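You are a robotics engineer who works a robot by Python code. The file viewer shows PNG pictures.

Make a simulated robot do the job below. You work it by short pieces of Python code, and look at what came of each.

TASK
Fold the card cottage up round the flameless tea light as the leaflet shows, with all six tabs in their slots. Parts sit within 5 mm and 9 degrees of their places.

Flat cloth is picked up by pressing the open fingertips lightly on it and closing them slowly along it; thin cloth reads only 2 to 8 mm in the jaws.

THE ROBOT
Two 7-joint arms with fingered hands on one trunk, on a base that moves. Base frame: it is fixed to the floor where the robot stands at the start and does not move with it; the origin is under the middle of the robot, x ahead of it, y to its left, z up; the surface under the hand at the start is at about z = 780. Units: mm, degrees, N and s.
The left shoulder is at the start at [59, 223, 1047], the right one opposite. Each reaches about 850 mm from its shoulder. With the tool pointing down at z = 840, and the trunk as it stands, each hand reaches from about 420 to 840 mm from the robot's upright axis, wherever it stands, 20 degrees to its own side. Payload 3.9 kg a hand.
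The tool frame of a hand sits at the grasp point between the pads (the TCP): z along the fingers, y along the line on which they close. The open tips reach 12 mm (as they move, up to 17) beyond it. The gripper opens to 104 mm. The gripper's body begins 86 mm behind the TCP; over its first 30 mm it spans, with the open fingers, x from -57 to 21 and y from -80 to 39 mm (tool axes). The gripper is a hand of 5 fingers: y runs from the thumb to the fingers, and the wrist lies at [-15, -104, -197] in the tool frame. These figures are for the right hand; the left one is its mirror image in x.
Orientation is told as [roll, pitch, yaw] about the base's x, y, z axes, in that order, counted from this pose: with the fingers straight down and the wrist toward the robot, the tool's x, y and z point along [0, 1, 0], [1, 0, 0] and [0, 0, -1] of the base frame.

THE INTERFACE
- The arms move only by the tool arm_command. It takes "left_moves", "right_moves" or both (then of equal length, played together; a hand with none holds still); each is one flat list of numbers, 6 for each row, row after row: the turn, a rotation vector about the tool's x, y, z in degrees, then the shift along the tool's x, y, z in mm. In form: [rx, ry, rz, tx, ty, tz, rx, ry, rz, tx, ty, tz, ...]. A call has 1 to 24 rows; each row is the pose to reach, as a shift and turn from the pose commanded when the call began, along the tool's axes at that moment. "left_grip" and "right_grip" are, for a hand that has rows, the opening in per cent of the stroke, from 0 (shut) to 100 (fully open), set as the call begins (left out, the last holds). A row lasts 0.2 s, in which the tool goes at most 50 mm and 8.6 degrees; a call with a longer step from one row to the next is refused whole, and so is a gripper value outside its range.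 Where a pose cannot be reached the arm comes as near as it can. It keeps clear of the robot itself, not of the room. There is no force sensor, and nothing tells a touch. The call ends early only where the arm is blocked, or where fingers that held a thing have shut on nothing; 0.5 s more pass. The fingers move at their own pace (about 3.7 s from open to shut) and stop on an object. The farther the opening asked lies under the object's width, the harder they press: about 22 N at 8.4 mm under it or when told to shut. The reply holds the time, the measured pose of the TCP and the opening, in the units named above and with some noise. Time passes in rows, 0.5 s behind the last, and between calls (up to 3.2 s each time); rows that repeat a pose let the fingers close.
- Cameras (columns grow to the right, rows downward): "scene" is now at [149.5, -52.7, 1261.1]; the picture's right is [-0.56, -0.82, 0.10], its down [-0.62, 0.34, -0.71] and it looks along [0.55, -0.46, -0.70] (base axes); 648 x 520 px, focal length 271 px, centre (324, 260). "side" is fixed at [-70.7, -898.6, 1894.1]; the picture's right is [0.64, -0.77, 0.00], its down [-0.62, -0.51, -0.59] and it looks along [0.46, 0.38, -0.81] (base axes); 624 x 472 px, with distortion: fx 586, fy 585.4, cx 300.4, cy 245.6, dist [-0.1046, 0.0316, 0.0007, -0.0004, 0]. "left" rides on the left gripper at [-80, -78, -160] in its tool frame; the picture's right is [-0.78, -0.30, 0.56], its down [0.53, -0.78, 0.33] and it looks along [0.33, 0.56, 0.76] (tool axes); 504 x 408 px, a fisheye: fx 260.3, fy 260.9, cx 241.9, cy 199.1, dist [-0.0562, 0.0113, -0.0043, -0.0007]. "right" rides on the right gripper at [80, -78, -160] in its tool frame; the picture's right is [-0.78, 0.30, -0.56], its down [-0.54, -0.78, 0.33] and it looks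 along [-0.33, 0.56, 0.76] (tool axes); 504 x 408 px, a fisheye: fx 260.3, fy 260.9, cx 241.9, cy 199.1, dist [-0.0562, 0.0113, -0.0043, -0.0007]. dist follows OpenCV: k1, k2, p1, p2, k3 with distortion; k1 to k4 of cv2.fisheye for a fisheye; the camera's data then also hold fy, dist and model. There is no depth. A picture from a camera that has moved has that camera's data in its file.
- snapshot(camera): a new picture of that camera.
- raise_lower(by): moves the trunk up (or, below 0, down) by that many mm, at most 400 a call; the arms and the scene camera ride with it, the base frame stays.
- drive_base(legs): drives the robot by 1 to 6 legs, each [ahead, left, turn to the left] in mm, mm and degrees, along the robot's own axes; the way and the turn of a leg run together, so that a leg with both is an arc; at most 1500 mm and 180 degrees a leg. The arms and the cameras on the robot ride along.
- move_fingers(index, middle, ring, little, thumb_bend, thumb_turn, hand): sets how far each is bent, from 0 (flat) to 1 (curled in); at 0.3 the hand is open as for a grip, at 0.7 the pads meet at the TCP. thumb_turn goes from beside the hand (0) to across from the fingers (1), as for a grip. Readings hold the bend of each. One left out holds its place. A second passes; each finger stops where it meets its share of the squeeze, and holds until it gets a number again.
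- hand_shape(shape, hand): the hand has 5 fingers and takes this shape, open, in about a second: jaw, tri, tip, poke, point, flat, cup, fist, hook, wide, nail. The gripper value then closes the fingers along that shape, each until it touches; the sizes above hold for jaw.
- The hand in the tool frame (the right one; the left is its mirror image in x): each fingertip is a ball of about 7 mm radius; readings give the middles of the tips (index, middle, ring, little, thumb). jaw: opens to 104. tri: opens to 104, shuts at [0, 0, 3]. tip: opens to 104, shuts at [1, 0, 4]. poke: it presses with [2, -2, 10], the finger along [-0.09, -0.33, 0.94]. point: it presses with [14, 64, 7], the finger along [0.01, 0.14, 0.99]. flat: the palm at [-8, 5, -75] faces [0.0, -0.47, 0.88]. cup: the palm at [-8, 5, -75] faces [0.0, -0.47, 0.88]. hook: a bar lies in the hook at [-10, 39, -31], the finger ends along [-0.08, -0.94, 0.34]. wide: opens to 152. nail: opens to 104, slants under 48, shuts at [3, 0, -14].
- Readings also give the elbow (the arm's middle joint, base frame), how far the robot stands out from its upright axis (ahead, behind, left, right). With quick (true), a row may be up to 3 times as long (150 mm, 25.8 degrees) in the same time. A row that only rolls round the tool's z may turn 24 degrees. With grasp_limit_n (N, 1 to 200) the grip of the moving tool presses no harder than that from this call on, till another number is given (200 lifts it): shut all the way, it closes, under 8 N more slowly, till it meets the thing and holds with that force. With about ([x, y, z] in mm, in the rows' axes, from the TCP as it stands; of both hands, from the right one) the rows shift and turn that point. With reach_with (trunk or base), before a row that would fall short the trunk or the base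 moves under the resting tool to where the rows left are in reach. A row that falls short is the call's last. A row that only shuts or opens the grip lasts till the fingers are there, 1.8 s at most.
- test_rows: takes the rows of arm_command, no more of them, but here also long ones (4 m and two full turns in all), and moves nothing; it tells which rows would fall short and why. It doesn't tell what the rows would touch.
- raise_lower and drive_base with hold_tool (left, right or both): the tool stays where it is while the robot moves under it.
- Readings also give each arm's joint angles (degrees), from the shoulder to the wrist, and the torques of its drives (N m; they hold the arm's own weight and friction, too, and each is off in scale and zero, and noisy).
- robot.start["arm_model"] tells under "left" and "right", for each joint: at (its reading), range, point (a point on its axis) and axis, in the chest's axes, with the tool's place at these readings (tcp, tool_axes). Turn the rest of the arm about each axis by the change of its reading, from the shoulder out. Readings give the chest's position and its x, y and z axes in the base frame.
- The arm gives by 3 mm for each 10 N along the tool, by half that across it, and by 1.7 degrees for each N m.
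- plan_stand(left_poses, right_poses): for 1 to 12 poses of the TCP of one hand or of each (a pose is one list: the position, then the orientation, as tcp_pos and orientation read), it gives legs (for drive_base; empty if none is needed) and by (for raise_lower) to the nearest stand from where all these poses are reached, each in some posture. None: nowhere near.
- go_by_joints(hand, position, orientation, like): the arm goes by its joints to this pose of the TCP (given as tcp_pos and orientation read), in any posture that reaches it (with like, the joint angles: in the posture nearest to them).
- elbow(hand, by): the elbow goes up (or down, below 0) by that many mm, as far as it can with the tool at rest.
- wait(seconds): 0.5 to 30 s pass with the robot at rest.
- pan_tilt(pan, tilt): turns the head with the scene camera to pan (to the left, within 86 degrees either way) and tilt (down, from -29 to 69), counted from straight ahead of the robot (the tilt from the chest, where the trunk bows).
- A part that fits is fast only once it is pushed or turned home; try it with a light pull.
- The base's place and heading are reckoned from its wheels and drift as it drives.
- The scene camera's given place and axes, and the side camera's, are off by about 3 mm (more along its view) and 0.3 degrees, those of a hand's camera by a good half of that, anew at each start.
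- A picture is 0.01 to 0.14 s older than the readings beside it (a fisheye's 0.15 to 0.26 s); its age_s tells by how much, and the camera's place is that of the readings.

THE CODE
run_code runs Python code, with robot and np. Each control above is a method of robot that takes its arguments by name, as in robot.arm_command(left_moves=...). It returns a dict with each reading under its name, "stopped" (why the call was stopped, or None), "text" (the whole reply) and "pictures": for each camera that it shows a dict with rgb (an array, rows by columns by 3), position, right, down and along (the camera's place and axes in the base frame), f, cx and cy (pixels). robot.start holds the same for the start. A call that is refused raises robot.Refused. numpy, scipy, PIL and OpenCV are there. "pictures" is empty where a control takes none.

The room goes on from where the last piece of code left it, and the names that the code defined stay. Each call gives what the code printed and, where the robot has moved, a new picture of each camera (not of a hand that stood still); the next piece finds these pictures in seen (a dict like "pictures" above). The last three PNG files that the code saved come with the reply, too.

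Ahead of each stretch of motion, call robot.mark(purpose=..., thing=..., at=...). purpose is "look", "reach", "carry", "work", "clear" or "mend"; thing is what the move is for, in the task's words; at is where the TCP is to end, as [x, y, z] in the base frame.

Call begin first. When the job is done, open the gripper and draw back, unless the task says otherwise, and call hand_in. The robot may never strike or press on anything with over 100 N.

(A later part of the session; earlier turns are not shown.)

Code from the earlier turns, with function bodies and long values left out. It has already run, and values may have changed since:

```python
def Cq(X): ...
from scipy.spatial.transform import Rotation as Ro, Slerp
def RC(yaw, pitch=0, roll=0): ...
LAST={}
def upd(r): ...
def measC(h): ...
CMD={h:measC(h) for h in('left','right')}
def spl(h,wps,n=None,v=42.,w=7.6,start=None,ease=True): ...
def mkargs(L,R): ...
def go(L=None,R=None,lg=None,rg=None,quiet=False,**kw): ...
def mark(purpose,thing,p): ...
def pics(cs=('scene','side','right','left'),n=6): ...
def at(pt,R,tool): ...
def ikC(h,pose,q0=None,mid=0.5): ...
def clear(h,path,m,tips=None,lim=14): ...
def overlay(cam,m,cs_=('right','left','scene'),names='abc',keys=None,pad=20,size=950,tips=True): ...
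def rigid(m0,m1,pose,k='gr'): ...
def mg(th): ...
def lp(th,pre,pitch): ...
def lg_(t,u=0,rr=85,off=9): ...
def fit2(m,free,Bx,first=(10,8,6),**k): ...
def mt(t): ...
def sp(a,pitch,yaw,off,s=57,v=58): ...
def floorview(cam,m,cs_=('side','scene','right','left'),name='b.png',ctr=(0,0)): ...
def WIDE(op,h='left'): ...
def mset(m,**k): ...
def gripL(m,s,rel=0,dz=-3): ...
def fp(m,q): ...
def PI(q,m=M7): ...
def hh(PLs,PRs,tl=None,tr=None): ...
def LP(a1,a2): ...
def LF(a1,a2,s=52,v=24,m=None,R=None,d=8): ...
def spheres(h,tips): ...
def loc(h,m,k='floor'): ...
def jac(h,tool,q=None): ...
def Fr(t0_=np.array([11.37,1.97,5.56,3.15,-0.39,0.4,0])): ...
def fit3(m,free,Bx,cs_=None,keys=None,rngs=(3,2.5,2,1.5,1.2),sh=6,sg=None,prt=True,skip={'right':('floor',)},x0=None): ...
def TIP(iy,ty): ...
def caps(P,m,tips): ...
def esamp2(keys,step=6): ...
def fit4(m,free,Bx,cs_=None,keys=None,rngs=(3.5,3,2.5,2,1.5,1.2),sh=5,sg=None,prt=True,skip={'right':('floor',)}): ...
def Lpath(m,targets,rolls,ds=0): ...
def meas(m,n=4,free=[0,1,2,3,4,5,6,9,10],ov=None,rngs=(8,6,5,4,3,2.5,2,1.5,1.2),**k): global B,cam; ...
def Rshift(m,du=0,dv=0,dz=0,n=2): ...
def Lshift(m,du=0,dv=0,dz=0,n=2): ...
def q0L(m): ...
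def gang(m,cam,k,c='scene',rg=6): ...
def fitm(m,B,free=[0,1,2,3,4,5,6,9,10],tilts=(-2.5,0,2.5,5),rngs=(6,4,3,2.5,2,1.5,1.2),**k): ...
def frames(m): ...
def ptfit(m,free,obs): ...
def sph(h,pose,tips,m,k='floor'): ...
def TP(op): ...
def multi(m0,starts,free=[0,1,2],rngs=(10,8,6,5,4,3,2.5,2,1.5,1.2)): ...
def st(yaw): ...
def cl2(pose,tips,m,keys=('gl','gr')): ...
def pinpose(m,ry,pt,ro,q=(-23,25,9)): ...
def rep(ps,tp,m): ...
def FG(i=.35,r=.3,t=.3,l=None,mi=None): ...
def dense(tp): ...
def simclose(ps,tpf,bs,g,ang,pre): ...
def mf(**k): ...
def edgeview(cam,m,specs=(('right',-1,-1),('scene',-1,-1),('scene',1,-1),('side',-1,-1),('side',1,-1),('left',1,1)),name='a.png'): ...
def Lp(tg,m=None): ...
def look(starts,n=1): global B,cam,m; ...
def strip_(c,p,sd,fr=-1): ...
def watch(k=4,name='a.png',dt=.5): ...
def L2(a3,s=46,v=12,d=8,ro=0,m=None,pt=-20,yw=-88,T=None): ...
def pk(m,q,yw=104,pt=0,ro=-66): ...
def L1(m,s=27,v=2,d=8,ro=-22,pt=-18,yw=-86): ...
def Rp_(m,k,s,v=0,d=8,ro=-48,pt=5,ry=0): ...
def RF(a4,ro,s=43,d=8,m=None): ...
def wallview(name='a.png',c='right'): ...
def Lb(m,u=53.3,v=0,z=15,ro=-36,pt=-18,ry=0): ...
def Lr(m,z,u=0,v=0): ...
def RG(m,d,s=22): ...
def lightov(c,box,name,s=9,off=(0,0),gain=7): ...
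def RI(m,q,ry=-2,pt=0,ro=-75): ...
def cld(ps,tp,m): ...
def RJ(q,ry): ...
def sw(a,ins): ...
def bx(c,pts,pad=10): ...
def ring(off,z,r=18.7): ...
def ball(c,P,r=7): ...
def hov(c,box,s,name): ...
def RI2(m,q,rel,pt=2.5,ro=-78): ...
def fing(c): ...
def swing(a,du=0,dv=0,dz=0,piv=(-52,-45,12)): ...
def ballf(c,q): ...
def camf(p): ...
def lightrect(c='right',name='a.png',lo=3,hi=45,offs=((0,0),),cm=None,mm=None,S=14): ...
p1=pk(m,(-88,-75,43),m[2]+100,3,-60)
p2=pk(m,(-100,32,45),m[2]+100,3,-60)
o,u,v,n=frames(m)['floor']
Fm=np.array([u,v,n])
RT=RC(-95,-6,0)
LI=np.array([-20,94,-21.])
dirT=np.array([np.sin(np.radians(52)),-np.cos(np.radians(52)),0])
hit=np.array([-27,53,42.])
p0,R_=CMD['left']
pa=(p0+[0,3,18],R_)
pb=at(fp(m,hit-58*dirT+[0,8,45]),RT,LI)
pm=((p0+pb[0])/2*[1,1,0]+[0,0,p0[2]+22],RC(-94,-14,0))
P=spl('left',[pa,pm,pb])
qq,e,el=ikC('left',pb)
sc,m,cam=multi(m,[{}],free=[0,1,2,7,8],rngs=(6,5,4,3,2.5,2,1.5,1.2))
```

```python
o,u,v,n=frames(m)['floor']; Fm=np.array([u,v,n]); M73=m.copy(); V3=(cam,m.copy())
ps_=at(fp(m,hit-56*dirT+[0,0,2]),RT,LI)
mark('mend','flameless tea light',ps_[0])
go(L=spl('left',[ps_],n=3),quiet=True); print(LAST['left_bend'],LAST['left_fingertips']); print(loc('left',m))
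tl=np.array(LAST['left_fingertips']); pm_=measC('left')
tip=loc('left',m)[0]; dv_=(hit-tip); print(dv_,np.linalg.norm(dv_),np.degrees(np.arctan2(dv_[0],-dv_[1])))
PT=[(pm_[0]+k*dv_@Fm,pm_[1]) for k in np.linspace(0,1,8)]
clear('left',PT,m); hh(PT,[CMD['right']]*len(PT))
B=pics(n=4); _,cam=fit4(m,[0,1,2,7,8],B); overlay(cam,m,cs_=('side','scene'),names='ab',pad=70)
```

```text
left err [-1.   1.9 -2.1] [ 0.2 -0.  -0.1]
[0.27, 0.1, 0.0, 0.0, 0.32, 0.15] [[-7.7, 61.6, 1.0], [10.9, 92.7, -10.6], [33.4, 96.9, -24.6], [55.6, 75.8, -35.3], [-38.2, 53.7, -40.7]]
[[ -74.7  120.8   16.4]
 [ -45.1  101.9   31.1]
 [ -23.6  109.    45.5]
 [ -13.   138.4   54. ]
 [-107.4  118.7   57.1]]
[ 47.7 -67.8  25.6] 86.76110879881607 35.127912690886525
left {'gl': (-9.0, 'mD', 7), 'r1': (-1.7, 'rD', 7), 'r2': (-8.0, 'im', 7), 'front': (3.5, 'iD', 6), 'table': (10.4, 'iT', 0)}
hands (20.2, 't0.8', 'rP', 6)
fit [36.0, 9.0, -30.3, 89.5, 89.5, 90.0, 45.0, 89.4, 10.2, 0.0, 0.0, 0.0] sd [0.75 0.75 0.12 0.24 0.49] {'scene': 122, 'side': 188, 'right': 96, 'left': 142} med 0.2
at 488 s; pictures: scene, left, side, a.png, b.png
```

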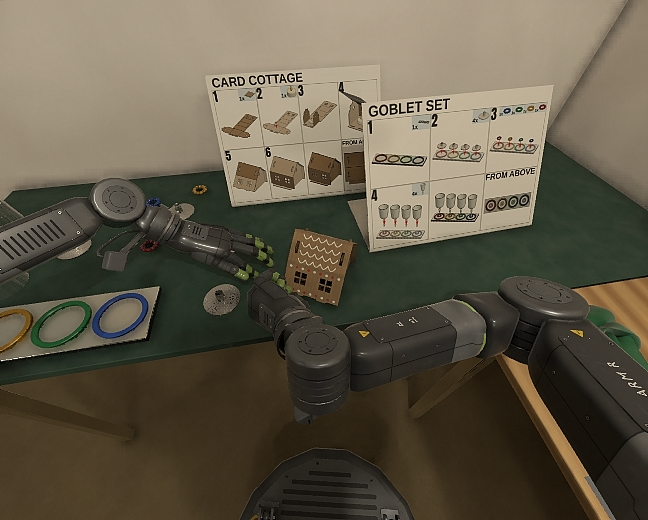

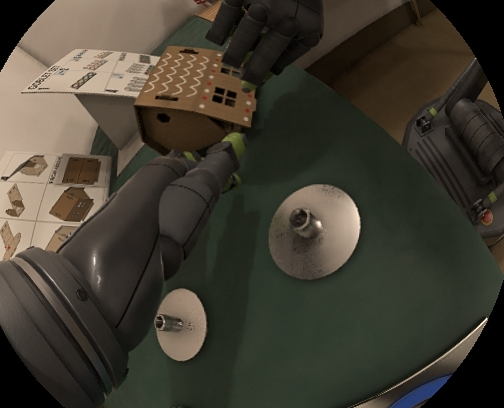

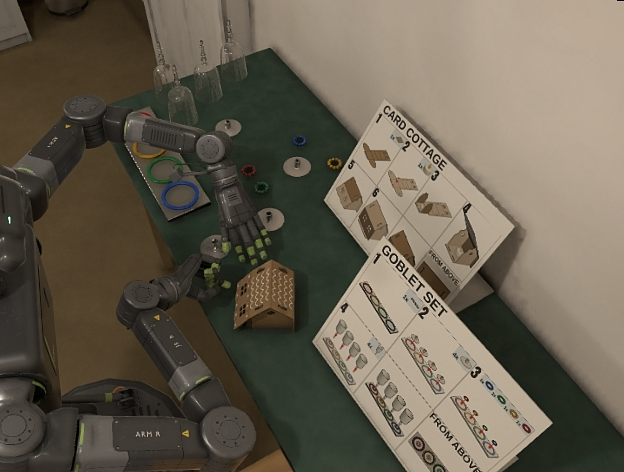

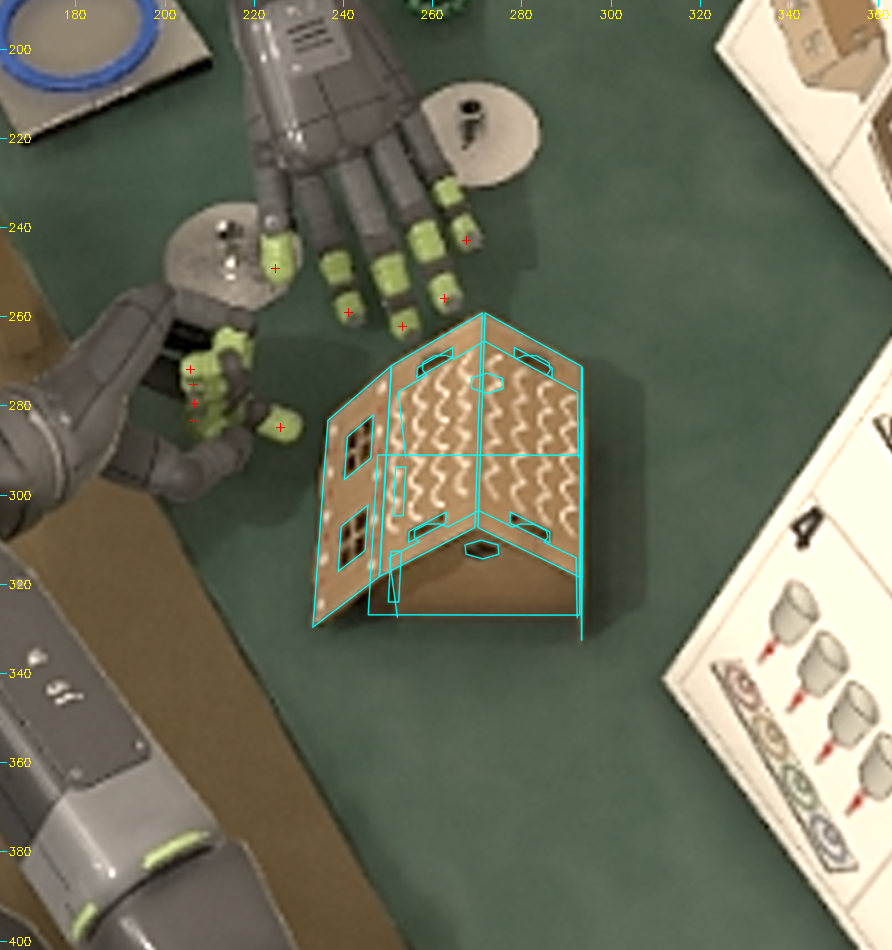

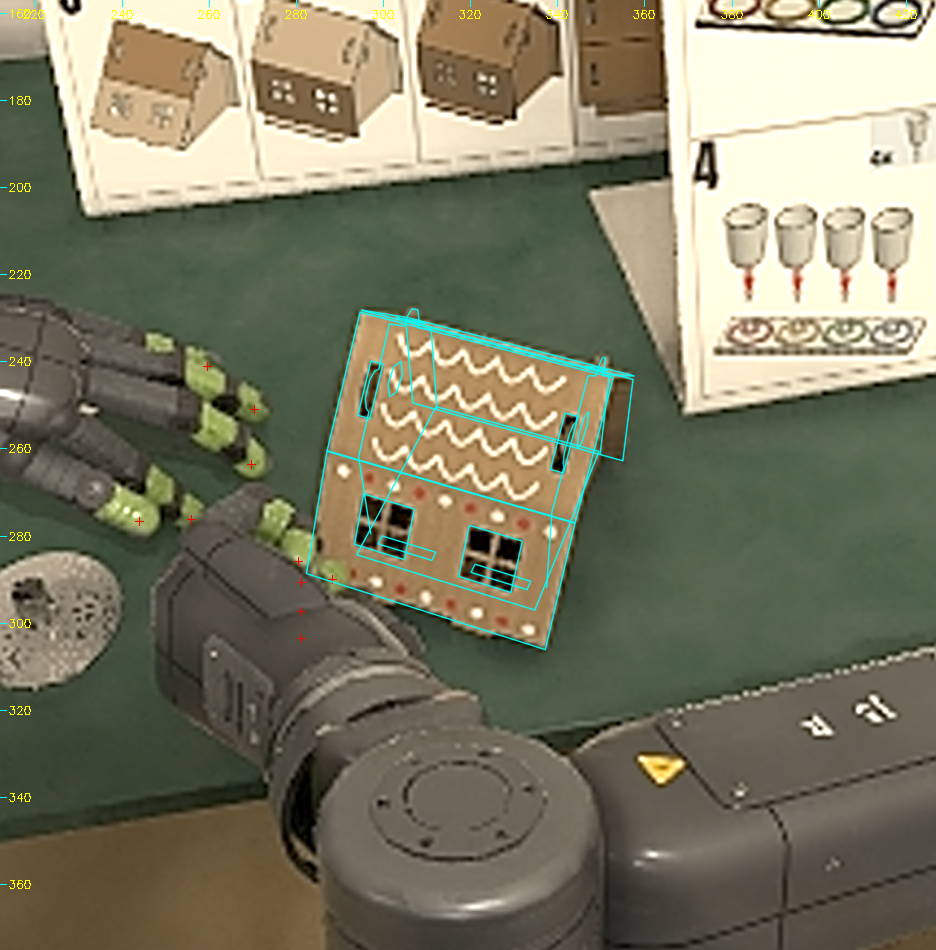

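```python
LM=tl[1].copy()
def Lt(q,m=m): return at(fp(m,q),RT,LM)
hit=np.array([-20,53,42.]); st=hit-54*dirT; en=hit+24*dirT
PT=[Lt(st+k*(hit-st)) for k in np.linspace(0,1,7)]
clear('left',PT,m); hh(PT,[CMD['right']]*len(PT)); print(st,en)
hh([Lt(en)],[CMD['right']])
a_,ra_,na_=spheres('left',tl)
for p in PT[:3]:
    X=p[0]+a_@p[1].T; d=np.linalg.norm(X-[-1,225,25],axis=1)-ra_; print(d.min().round(0),na_[d.argmin()])
```

```text
left {'gl': (-0.4, 'mT', 6), 'r2': (9.5, 'mD', 5), 'front': (6.5, 'iD', 6)}
hands (12.4, 't1.0', 'mP', 4)
[-62.55258069  86.24571967  42.        ] [-1.08774191 38.22412459 42.        ]
hands (18.9, 't0.8', 'rP', 0)
57.0 t0.5
58.0 t0.5
60.0 t0.5
at 488 s; pictures: none, as the robot has not moved
```

```python
mark('mend','flameless tea light',Lt(en)[0])
go(L=[Lt((np.array([-45,102,33])+st)/2+[-4,-2,2]),Lt(st),Lt((st+en)/2),Lt(en)],quiet=True); print(LAST['left_fingertips'])
B=pics(n=14)
sts=[dict(x=m[0]+dx,y=m[1]+dy,yaw=m[2]+da) for dx,dy,da in((5,-18,-8),(3,-14,-4),(8,-24,-10),(5,-20,0))]
sc,m,cam=multi(m,sts,free=[0,1,2]); m,cam=fit4(m,[0,1,2,7,8],B)
lightrect(); print(loc('left',m)); overlay(cam,m,cs_=('side',),names='b',pad=50)
```

```text
left err [ 1.2 -0.6  1.1] [ 0.4  0.2 -0.1]
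[[-7.7, 61.6, 1.0], [11.2, 101.2, -15.4], [33.4, 96.9, -24.6], [55.6, 75.8, -35.3], [-38.9, 52.7, -41.3]]
fit [32.7, -13.3, -34.6, 89.5, 89.5, 90.0, 45.0, 89.3, 10.2, 0.0, 0.0, 0.0] sd [0.74 0.77 0.13] {'scene': 133, 'side': 189, 'right': 96, 'left': 44} med 0.21
fit [34.8, -12.6, -34.5, 89.5, 89.5, 90.0, 45.0, 89.3, 10.2, 0.0, 0.0, 0.0] sd [0.76 0.77 0.14] {'scene': 66, 'side': 193, 'right': 96, 'left': 47} med 0.23
fit [32.8, -13.3, -34.6, 89.5, 89.5, 90.0, 45.0, 89.3, 10.2, 0.0, 0.0, 0.0] sd [0.74 0.77 0.13] {'scene': 133, 'side': 189, 'right': 95, 'left': 43} med 0.21
fit [30.6, -16.1, -34.8, 89.5, 89.5, 90.0, 45.0, 89.3, 10.2, 0.0, 0.0, 0.0] sd [0.73 0.75 0.13] {'scene': 132, 'side': 192, 'right': 90, 'left': 115} med 0.19
fit [30.5, -16.1, -34.8, 89.5, 89.5, 90.0, 45.0, 89.6, 9.8, 0.0, 0.0, 0.0] sd [0.74 0.75 0.13 0.25 0.49] {'scene': 131, 'side': 188, 'right': 94, 'left': 115} med 0.19
cam [-269.  -64.   63.] right axis (u,v) [ 0.23 -0.97]
[[-43.6  78.5  27.9]
 [ -8.4  55.1  48.1]
 [  8.4  70.6  56.7]
 [ 16.8 100.8  65.2]
 [-77.   74.4  69.3]]
at 489 s; pictures: scene, left, side, a.png, b.png
```

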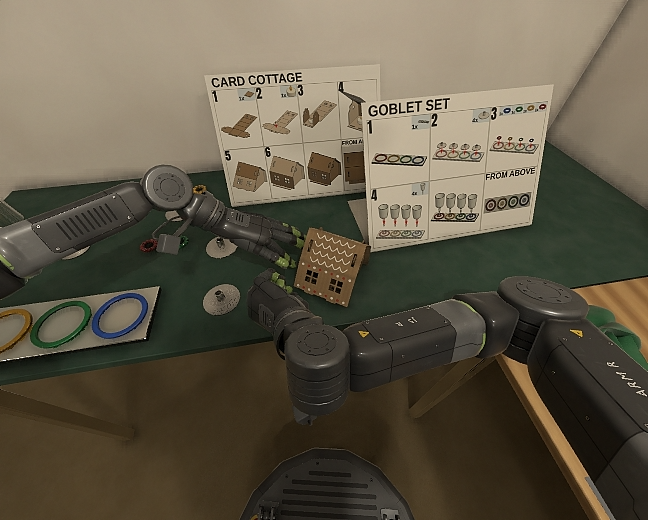

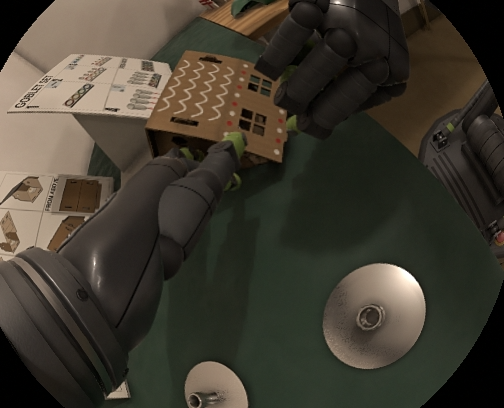

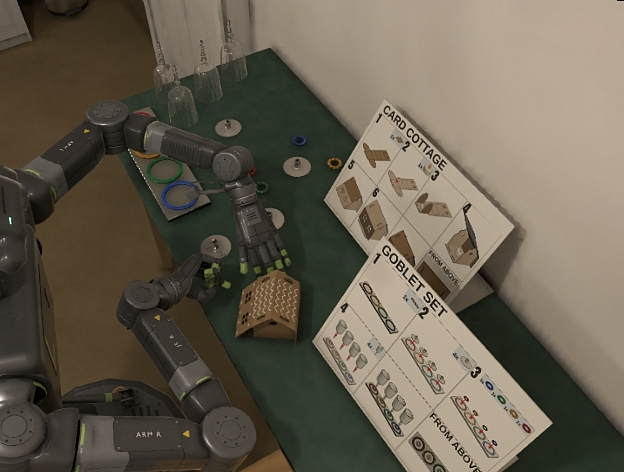

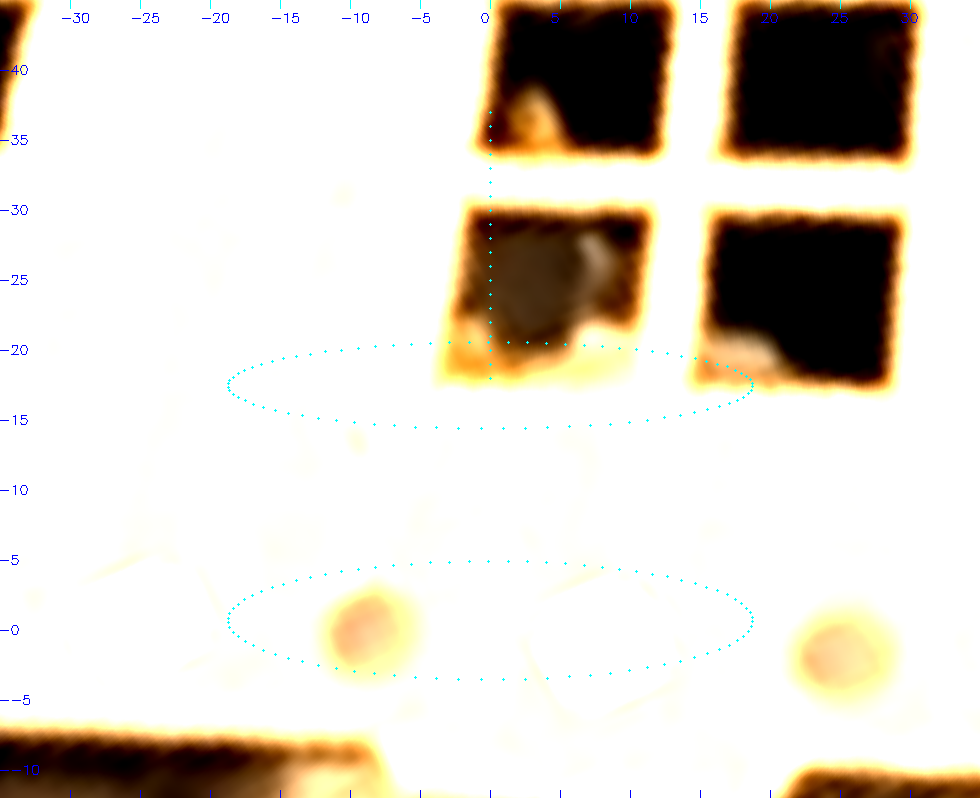

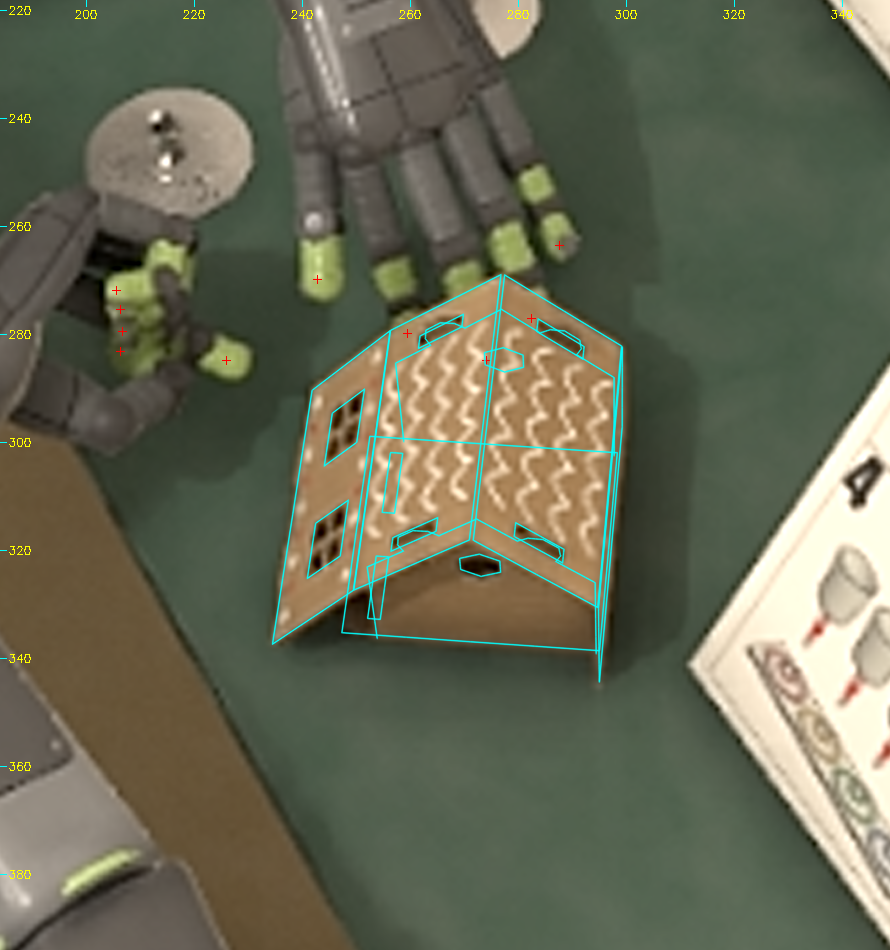

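```python
o,u,v,n=frames(m)['floor']; Fm=np.array([u,v,n]); M74=m.copy(); V4=(cam,m.copy()); LO=(3.1,-2.3)
F3=np.array([10,59,3.])
def LB3(m,uu=53.3,z=20,vv=0,pt=26,rel=0,ro=0): return at(fp(m,(uu,vv,z-1)),RC(m[2]+rel,pt,ro),F3)
tl3=np.array([[-10,59,2],[11,59,4],[30,60,0],[55.6,75.8,-35.3],[-38.9,52.7,-41.3]])
for pt in(20,26,32):
    p=LB3(m,pt=pt); qq,e,el=ikC('left',p); print(pt,qq.round(0),round(e,1),el[3].round(0),el[5].round(0)); clear('left',[p],m,tl3,25)
p0,R_=CMD['left']
wa=(p0+22*v+[0,0,8],R_); wb=at(fp(m,(5,118,100)),RC(-85,2,0),F3); wc=at(fp(m,(60,70,140)),RC(-60,16,0),F3); wd=LB3(m,76,100,5); we=LB3(m,62,24)
PL=spl('left',[wa,wb,wc,wd]); print(len(PL)); clear('left',PL,m); hh(PL,[CMD['right']]*len(PL))
PL2=spl('left',[we],start=wd); clear('left',PL2,m,tl3)
print(robot.test_rows(**mkargs(PL+PL2,None))['text'][:600])
for rel in(100,107):
  for uu in(-90,-66,-54):
    p=pk(m,(uu,0,9),m[2]+rel,3,-60); qq,e,el=ikC('right',p); print(rel,uu,camf(p),qq.round(0),round(e,1),el[3].round(0),(p[0]+p[1]@[80,-78,-160]).round(0))
  clear('right',[p],mset(m,a4=45.4),None,25)
```

```text
20 [103.  16. -94.  87.  80. -76.  50.] 0.0 [-50. 306. 279.] [  8.   8. 265.]
left {'floor': (12.1, 'mT', 0), 'gl': (6.7, 'lM', 0), 'gr': (0.6, 't0.6', 0), 'back': (0.8, 'mT', 0), 'r1': (4.1, 't0.8', 0), 'r2': (6.9, 'palm', 0), 'table': (12.1, 'mT', 0), 'light': (24.0, 'mT', 0)}
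26 [106.  13. -98.  79.  89. -77.  45.] 0.0 [-52. 285. 296.] [ 29.  -7. 272.]
left {'floor': (12.1, 'mT', 0), 'gl': (12.9, 'lM', 0), 'gr': (7.5, 't0.6', 0), 'back': (0.7, 'mT', 0), 'r1': (9.0, 't0.8', 0), 'r2': (17.4, 'palm', 0), 'table': (12.1, 'mT', 0), 'light': (23.9, 'mT', 0)}
32 [ 107.    8. -100.   70.   96.  -81.   39.] 0.0 [-55. 261. 303.] [ 51. -22. 277.]
left {'floor': (12.1, 'mT', 0), 'gl': (19.5, 'lM', 0), 'gr': (14.2, 't0.6', 0), 'back': (0.6, 'mT', 0), 'r1': (13.4, 't0.8', 0), 'table': (12.2, 'mT', 0), 'light': (23.8, 'mT', 0), 'leaf': (23.4, 'iP', 0)}
13
left {}
hands (33.1, 't0.8', 'rP', 0)
left {'back': (9.4, 'mT', 3)}
every row is in reach
left fingertips at the last pose, as now bent (base frame): [[402.0, -527.0, 802.0], [442.0, -551.0, 799.0], [460.0, -539.0, 809.0], [469.0, -514.0, 829.0], [383.0, -555.0, 843.0]]
100 -90 [-254. -107.   27.] [ 70.  21. -93. 128.  -4. -82.   6.] 0.0 [-233. -285.  107.] [-239.   41.   28.]
100 -66 [-230. -107.   27.] [ 71.  23. -92. 126.  -2. -78.   5.] 0.0 [-237. -298.  116.] [-219.   27.   28.]
100 -54 [-218. -107.   27.] [ 71.  24. -91. 125.  -1. -75.   5.] 0.0 [-238. -304.  120.] [-209.   20.   28.]
right {'floor': (2.0, 'iT', 0), 'gl': (24.1, 'rP', 0), 'r2': (10.0, 'lP', 0), 'front': (0.6, 'iT', 0), 'table': (3.0, 'iD', 0)}
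107 -90 [-239. -126.   27.] [ 71.  25. -93. 129.  -2. -73.   3.] 0.0 [-242. -308.  118.] [-238.   17.   28.]
107 -66 [-215. -126.   27.] [ 72.  28. -92. 127.   0. -68.   2.] 0.0 [-247. -320.  126.] [-219.    3.   28.]
107 -54 [-203. -126.   27.] [ 73.  29. -92. 126.   1. -66.   2.] 0.0 [-249. -325.  130.] [-209.   -4.   28.]
right {'floor': (2.0, 'iT', 0), 'r2': (11.3, 'lP', 0), 'front': (0.6, 'iT', 0), 'table': (3.0, 'iD', 0)}
at 489 s; pictures: scene, side
```

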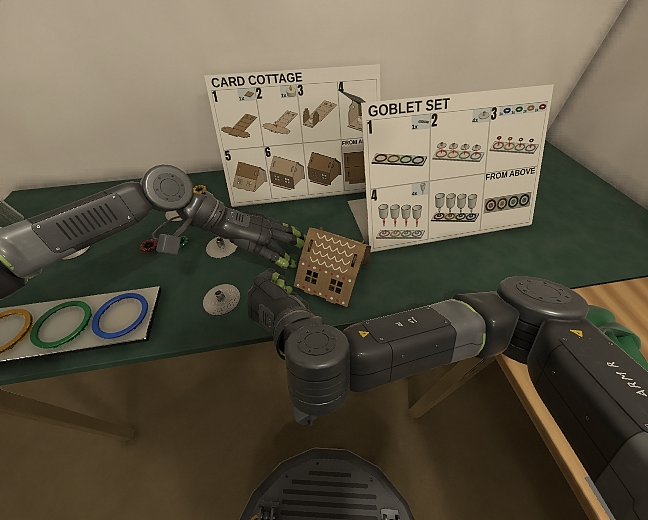

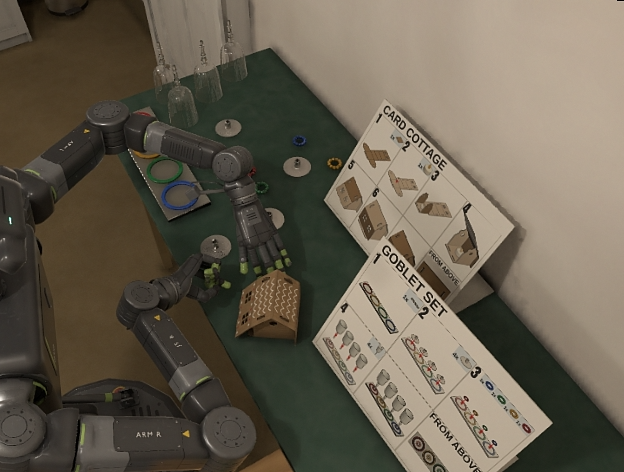

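```python
def arc(m,da,rad=105):
    o,u,v,n=frames(m)['floor']; c=o-rad*v-4*u; Rr=Ro.from_euler('z',da,degrees=True).as_matrix(); q=c+Rr@(o-c)
    return mset(m,x=q[0],y=q[1],yaw=m[2]+da)
MT=arc(m,14); print(MT.round(1))
pr=pk(MT,(-102,0,16),MT[2]+100,3,-59); qq,e,el=ikC('right',pr); print(qq.round(0),e,el[3].round(0))
PL=spl('left',[wa,wb,wc,LB3(m,76,100,5,pt=28)]); PR=spl('right',[pr],n=len(PL)); hh(PL,PR); clear('right',PR,m)
mark('reach','back wall',PL[-1][0])
go(L=PL,R=PR,quiet=True)
upd(robot.move_fingers(hand='left',index=0.3,middle=0.3,ring=0.3)); print(LAST['left_bend'],LAST['left_fingertips'])
```

```text
[  8.4  -3.3 -20.8  89.5  89.5  90.   45.   89.6   9.8   0.    0.    0. ]
[ 71.  31. -95. 138.  -1. -70.   1.] 0.0019683411988321003 [-260. -333.  124.]
hands (36.7, 't1.0', 'rP', 0)
right {'table': (10.1, 'iD', 12)}
left err [ 0.  -0.3 -2.5] [ 0.1 -0.1  0. ]
right err [3.1 0.8 0.2] [ 0.1 -0.1 -0.1]
[0.33, 0.19, 0.21, 0.0, 0.34, 0.19] [[-6.3, 53.8, 3.4], [11.2, 77.3, 1.9], [28.1, 71.6, -4.9], [55.6, 75.8, -35.3], [-39.7, 53.8, -42.7]]
at 495 s; pictures: scene, right, left, side
```

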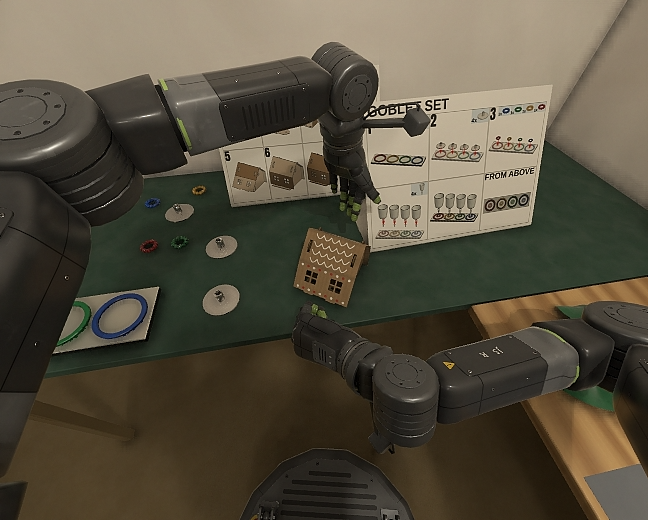

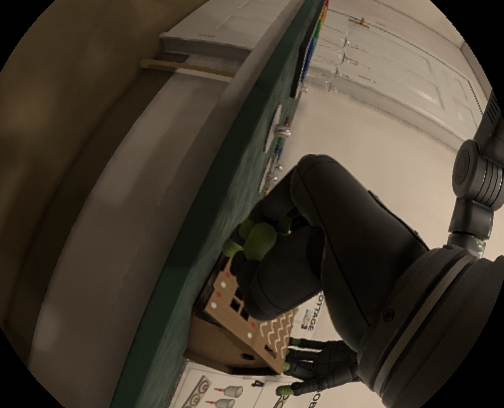

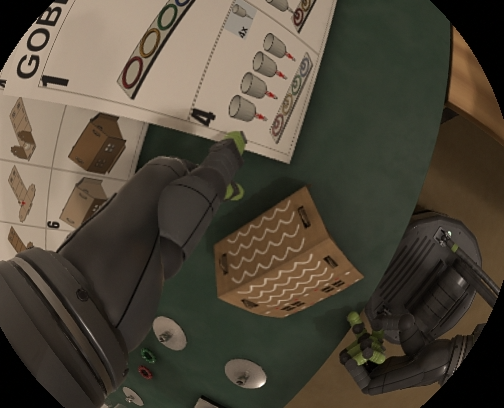

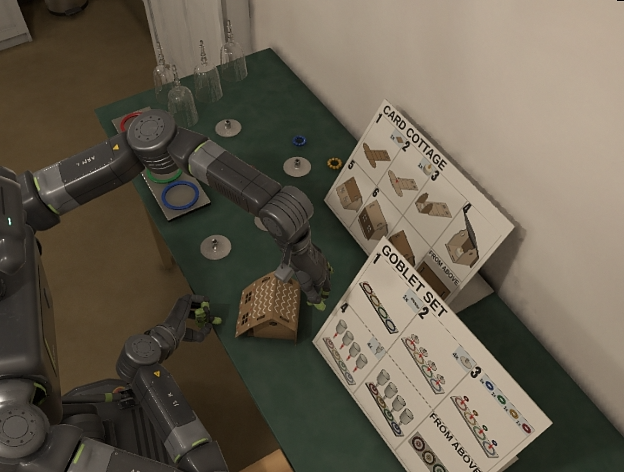

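```python
we=LB3(m,66,22,2,pt=28)
mark('reach','back wall',we[0])
go(L=spl('left',[LB3(m,70,60,4,pt=28),we],n=5),quiet=True); print(LAST['left_bend'],LAST['left_fingertips'])
B=pics(n=6); sc,m,cam=multi(m,[{}],free=[0,1,2,7,8],rngs=(6,5,4,3,2.5,2,1.5,1.2)); print(loc('left',m)); overlay(cam,m,cs_=('side','left'),names='ab',pad=50)
```

```text
left err [ 0.7 -0.6 -1.9] [ 0.3 -0.1 -0.2]
[0.33, 0.27, 0.3, 0.0, 0.33, 0.24] [[-6.3, 53.8, 3.4], [11.5, 63.6, 4.0], [26.9, 60.4, -0.4], [55.6, 75.8, -35.3], [-38.1, 53.0, -40.0]]
fit [30.0, -15.9, -34.9, 89.5, 89.5, 90.0, 45.0, 89.3, 10.4, 0.0, 0.0, 0.0] sd [0.78 0.74 0.12 0.18 0.31] {'scene': 135, 'side': 149, 'right': 108, 'left': 136} med 0.18
[[ 62.6 -14.2  21. ]
 [ 71.    3.6  16. ]
 [ 70.3  19.   21.4]
 [100.4  47.5  45.1]
 [ 82.3 -46.3  59.5]]
at 496 s; pictures: scene, left, side, a.png, b.png
```

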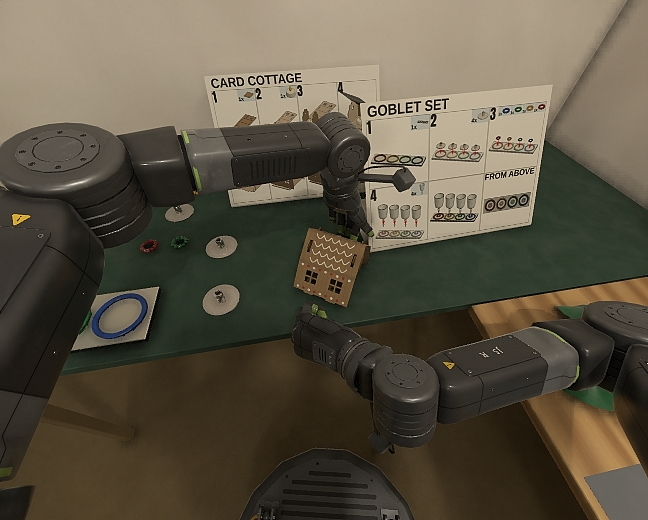

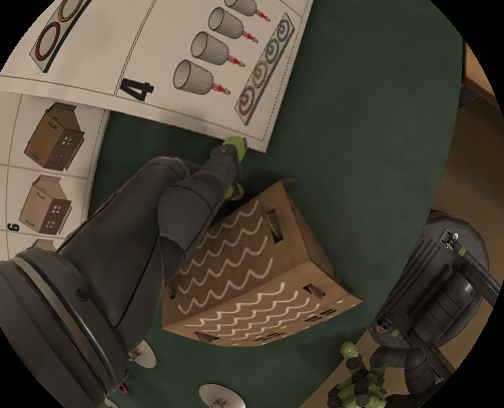

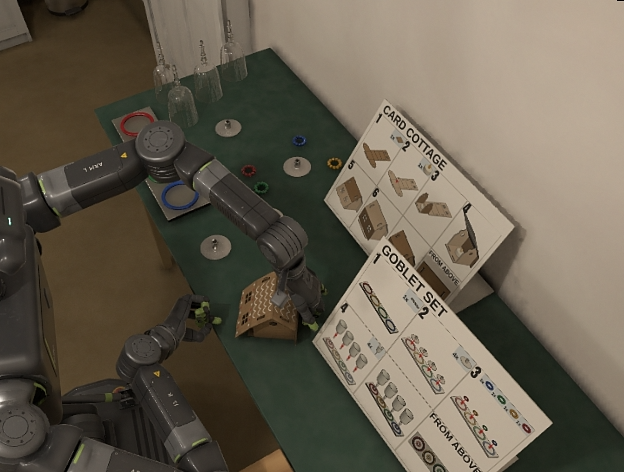

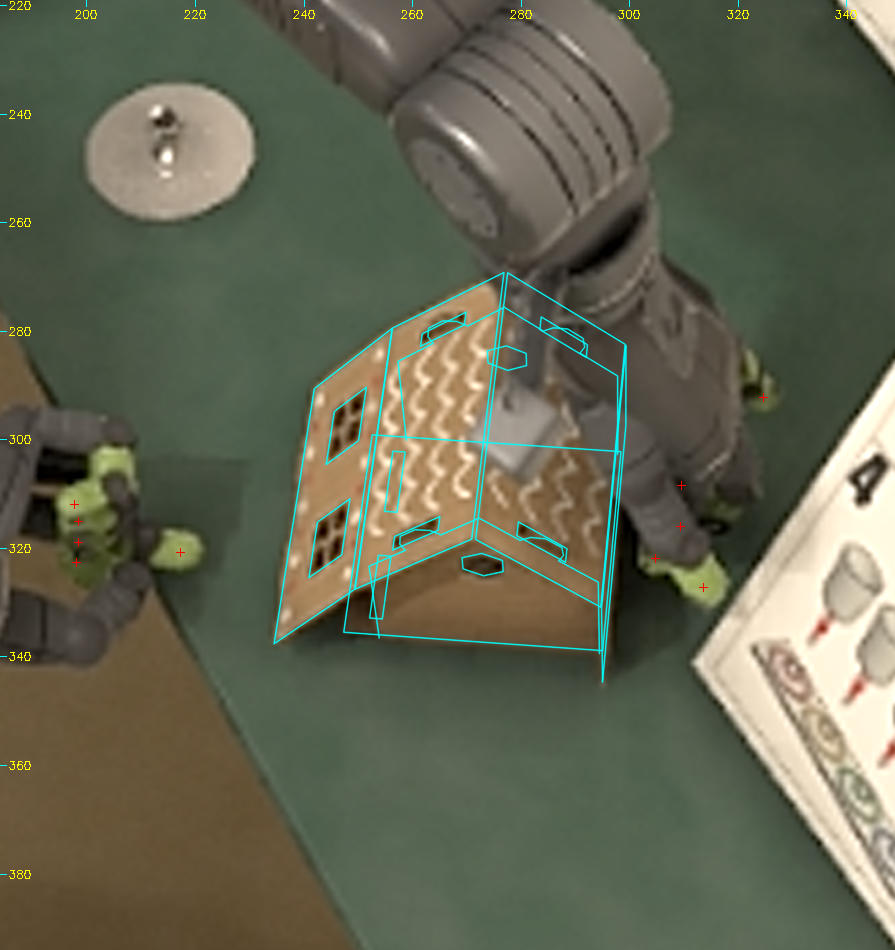

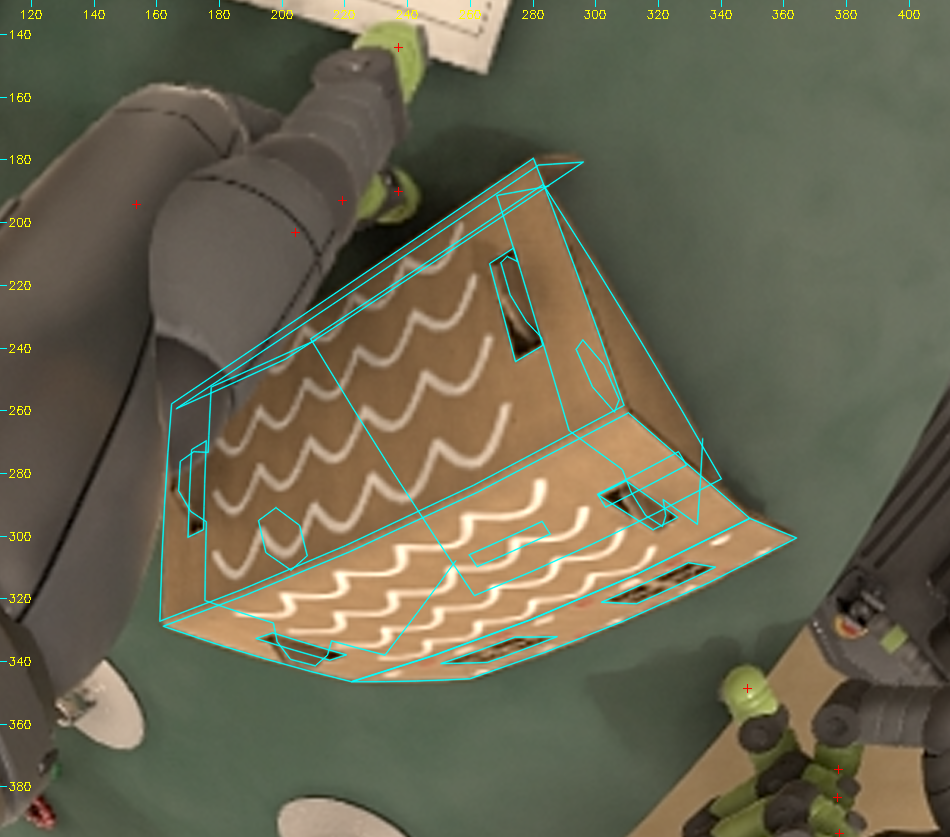

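```python
upd(robot.move_fingers(hand='left',middle=0.34,ring=0.34)); tl=np.array(LAST['left_fingertips']); print(LAST['left_bend'],tl[:3]); L_=loc('left',m); print(L_[:3])
rel=np.degrees(np.arctan2(L_[2,0]-L_[0,0],L_[2,1]-L_[0,1])); print(rel)
F3=(tl[0]+tl[2])/2; rel=float(np.clip(rel,-5,8))
wp=[LB3(m,53.3,19,2,pt=28,rel=rel)]+[LB3(arc(m,a),53.3,19,2,pt=28,rel=rel) for a in(4,8,12)]
P=spl('left',wp,n=8); print(robot.test_rows(**mkargs(P,None))['text'][:100])
mark('carry','card cottage',P[-1][0])
go(L=P,quiet=True); print(LAST['left_fingertips'][:3])
B=pics(n=8); MT=arc(m,12); sc,m,cam=multi(MT,[{},dict(yaw=MT[2]-5),dict(yaw=MT[2]+5)],free=[0,1,2]); m,cam=fit4(m,[0,1,2,7,8],B); print(loc('left',m)[:3],loc('right',m)[0]); overlay(cam,m,cs_=('left','right'),names='ab',pad=40)
```

```text
[0.33, 0.33, 0.34, 0.0, 0.33, 0.24] [[-6.3 53.8  3.4]
 [10.6 54.4  3.4]
 [27.1 55.1  0. ]]
[[ 62.8 -14.1  21.2]
 [ 63.4   2.8  21. ]
 [ 65.7  19.3  23.8]]
4.962338172658856
every row is in reach
left fingertips at the last pose, as now bent (base frame): [[394.0, -493.0, 7
left err [-0.1  0.1 -3.1] [ 0.3  0.1 -0.2]
[[-6.0, 55.0, 4.4], [10.6, 54.4, 3.4], [27.1, 55.1, 0.0]]
fit [11.5, -1.1, -27.6, 89.5, 89.5, 90.0, 45.0, 89.3, 10.4, 0.0, 0.0, 0.0] sd [0.77 0.73 0.12] {'scene': 133, 'side': 129, 'right': 95, 'left': 123} med 0.19
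fit [11.5, -1.1, -27.6, 89.5, 89.5, 90.0, 45.0, 89.3, 10.4, 0.0, 0.0, 0.0] sd [0.77 0.73 0.12] {'scene': 133, 'side': 129, 'right': 95, 'left': 123} med 0.19
fit [9.9, -4.3, -27.4, 89.5, 89.5, 90.0, 45.0, 89.3, 10.4, 0.0, 0.0, 0.0] sd [0.81 0.74 0.14] {'scene': 130, 'side': 138, 'right': 40, 'left': 125} med 0.21
fit [11.3, -0.9, -27.6, 89.5, 89.5, 90.0, 45.0, 89.1, 10.2, 0.0, 0.0, 0.0] sd [0.79 0.74 0.12 0.2  0.33] {'scene': 134, 'side': 129, 'right': 95, 'left': 125} med 0.19
[[ 56.3 -13.2  12.1]
 [ 53.5   3.2  13.3]
 [ 53.   19.8  16.1]] [-101.   -12.8   17.1]
at 499 s; pictures: scene, left, side, a.png, b.png
```

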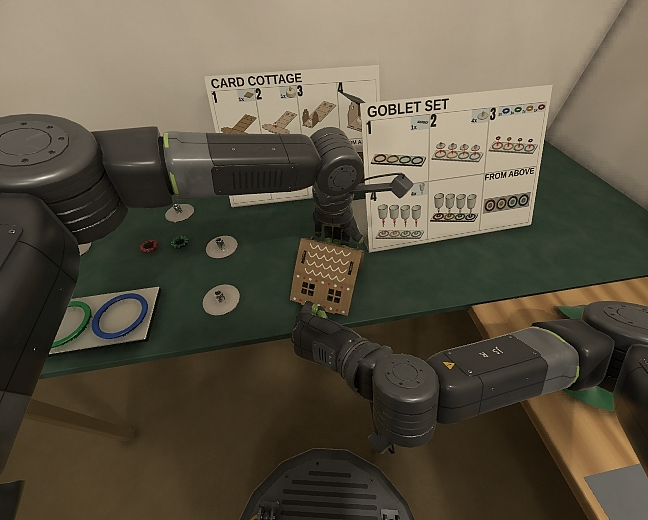

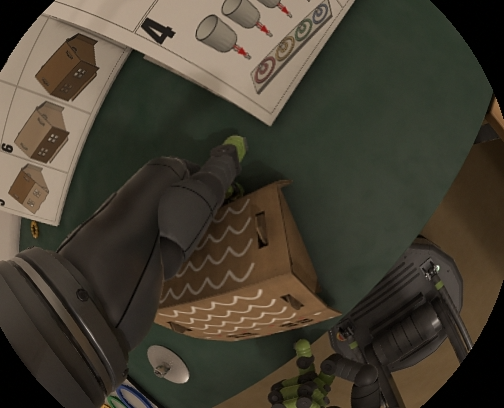

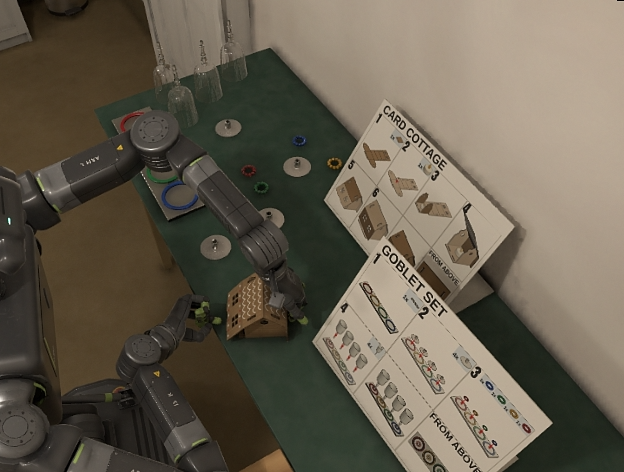

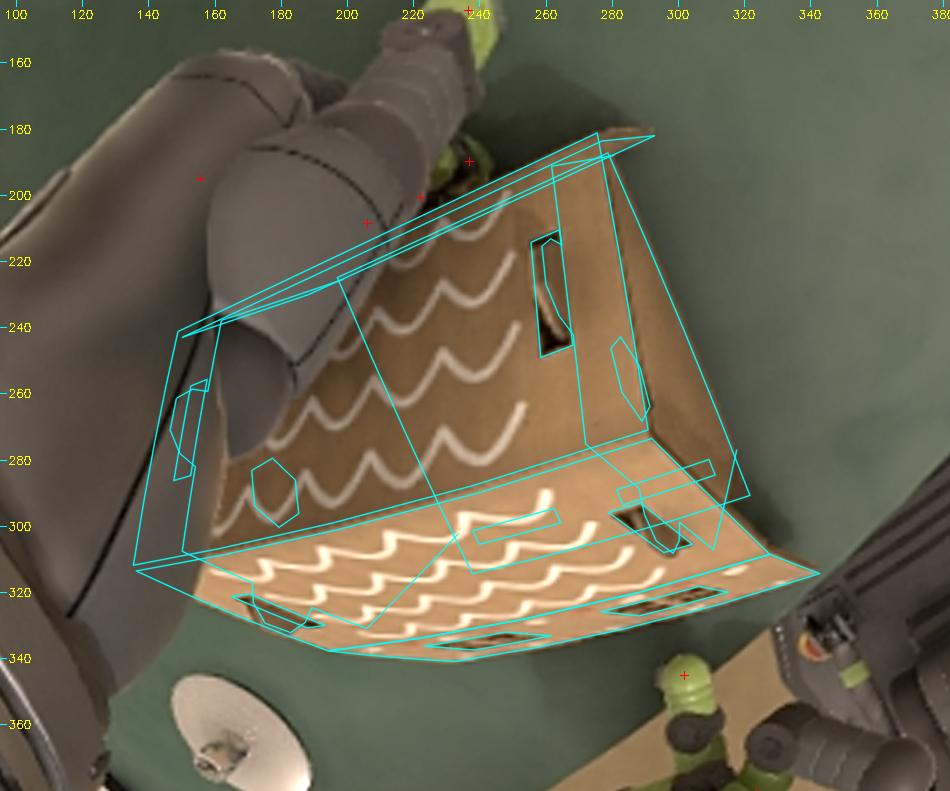

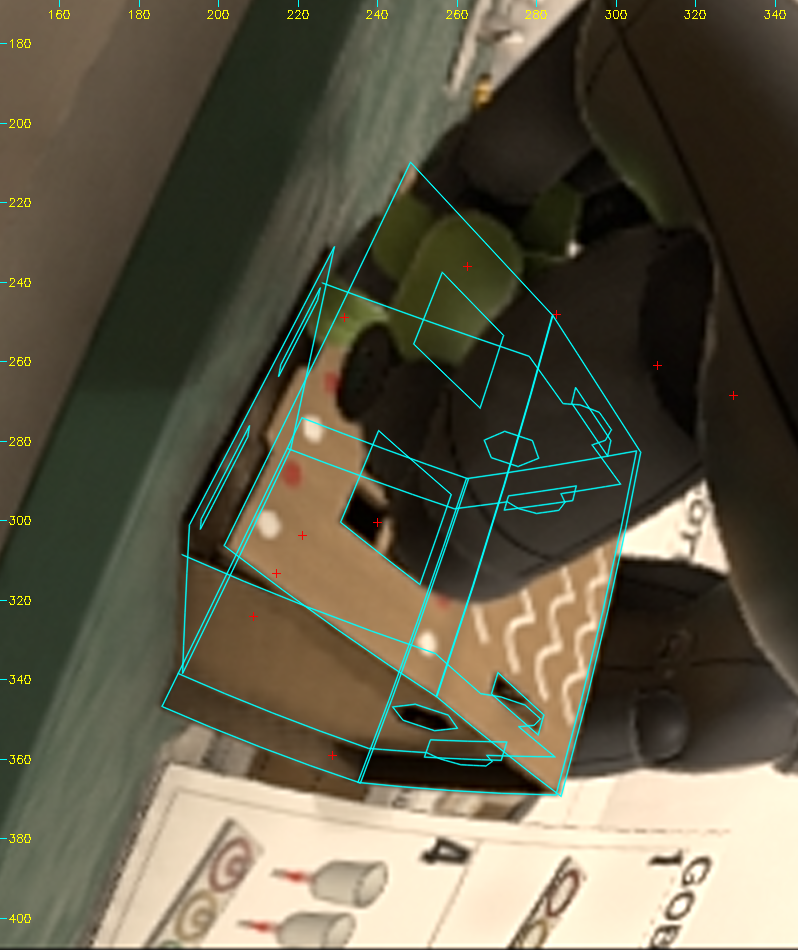

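```python
o,u,v,n=frames(m)['floor']; Fm=np.array([u,v,n]); M75=m.copy(); PK=np.array([2,0.3,2.5])
def RW(m,a4,s=52.5,d=8,vv=3.5,rel=104,ro=-60): return Rp_(mset(m,a4=a4),'front',s,v=vv*np.sign(frames(m)['front'][2]@frames(m)['floor'][2]),d=d,ro=ro,pt=3,ry=rel-90)
wp=[RW(m,10.2,51,13),RW(m,15,51),RW(m,22,51.5),RW(m,31,52)]
for p in wp+[RW(m,36),RW(m,45.9)]: print(((p[0]+p[1]@PK-o)@Fm.T).round(1))
print(((frames(m)['front'][0]-o)@Fm.T).round(1))
P=spl('right',wp,n=8); clear('right',P[:2],m); clear('right',P[-1:],mset(m,a4=31)); hh([CMD['left']]*8,P)
mark('work','front wall',P[-1][0])
go(R=P,quiet=True); print(LAST['right_fingertips'][0]); T0=np.array(LAST['right_joint torques']); TL0=np.array(LAST['left_joint torques'])
B=pics(n=14); sc,m,cam=multi(m,[dict(a4=31)],free=[0,1,2,7,8,9],rngs=(6,5,4,3,2.5,2,1.5,1.2)); print(loc('left',m)[:3],loc('right',m)[0]); wallview(); overlay(cam,m,cs_=('left','right'),names='bc',pad=30)
```

```text
[-86.4   3.5  27.2]
[-79.1   3.5  21.4]
[-74.3   3.5  17.2]
[-67.2   3.5  12.9]
[-63.    3.5  10.7]
[-54.1   3.5   8.6]
[-46.1   0.   61.1]
right {'front': (12.3, 'iT', 1)}
right {'floor': (8.8, 'iT', 0), 'front': (0.3, 'iT', 0), 'table': (6.2, 'iD', 0)}
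hands (99.4, 'palm', 'lP', 7)
right err [0.8 0.  0.3] [ 0.2 -0.   0.2]
[1.5, 0.7, 2.9]
fit [15.5, -3.6, -27.6, 89.5, 89.5, 90.0, 45.0, 88.5, 30.6, 1.5, 0.0, 0.0] sd [0.85 0.76 0.12 0.25 0.5  0.21] {'scene': 109, 'side': 125, 'right': 91, 'left': 64} med 0.19
[[ 52.1 -12.6   9.4]
 [ 49.4   3.4  11.2]
 [ 48.9  20.4  13.5]] [-70.7   4.8  13.8]
at 501 s; pictures: scene, right, side, a.png, b.png, c.png
```

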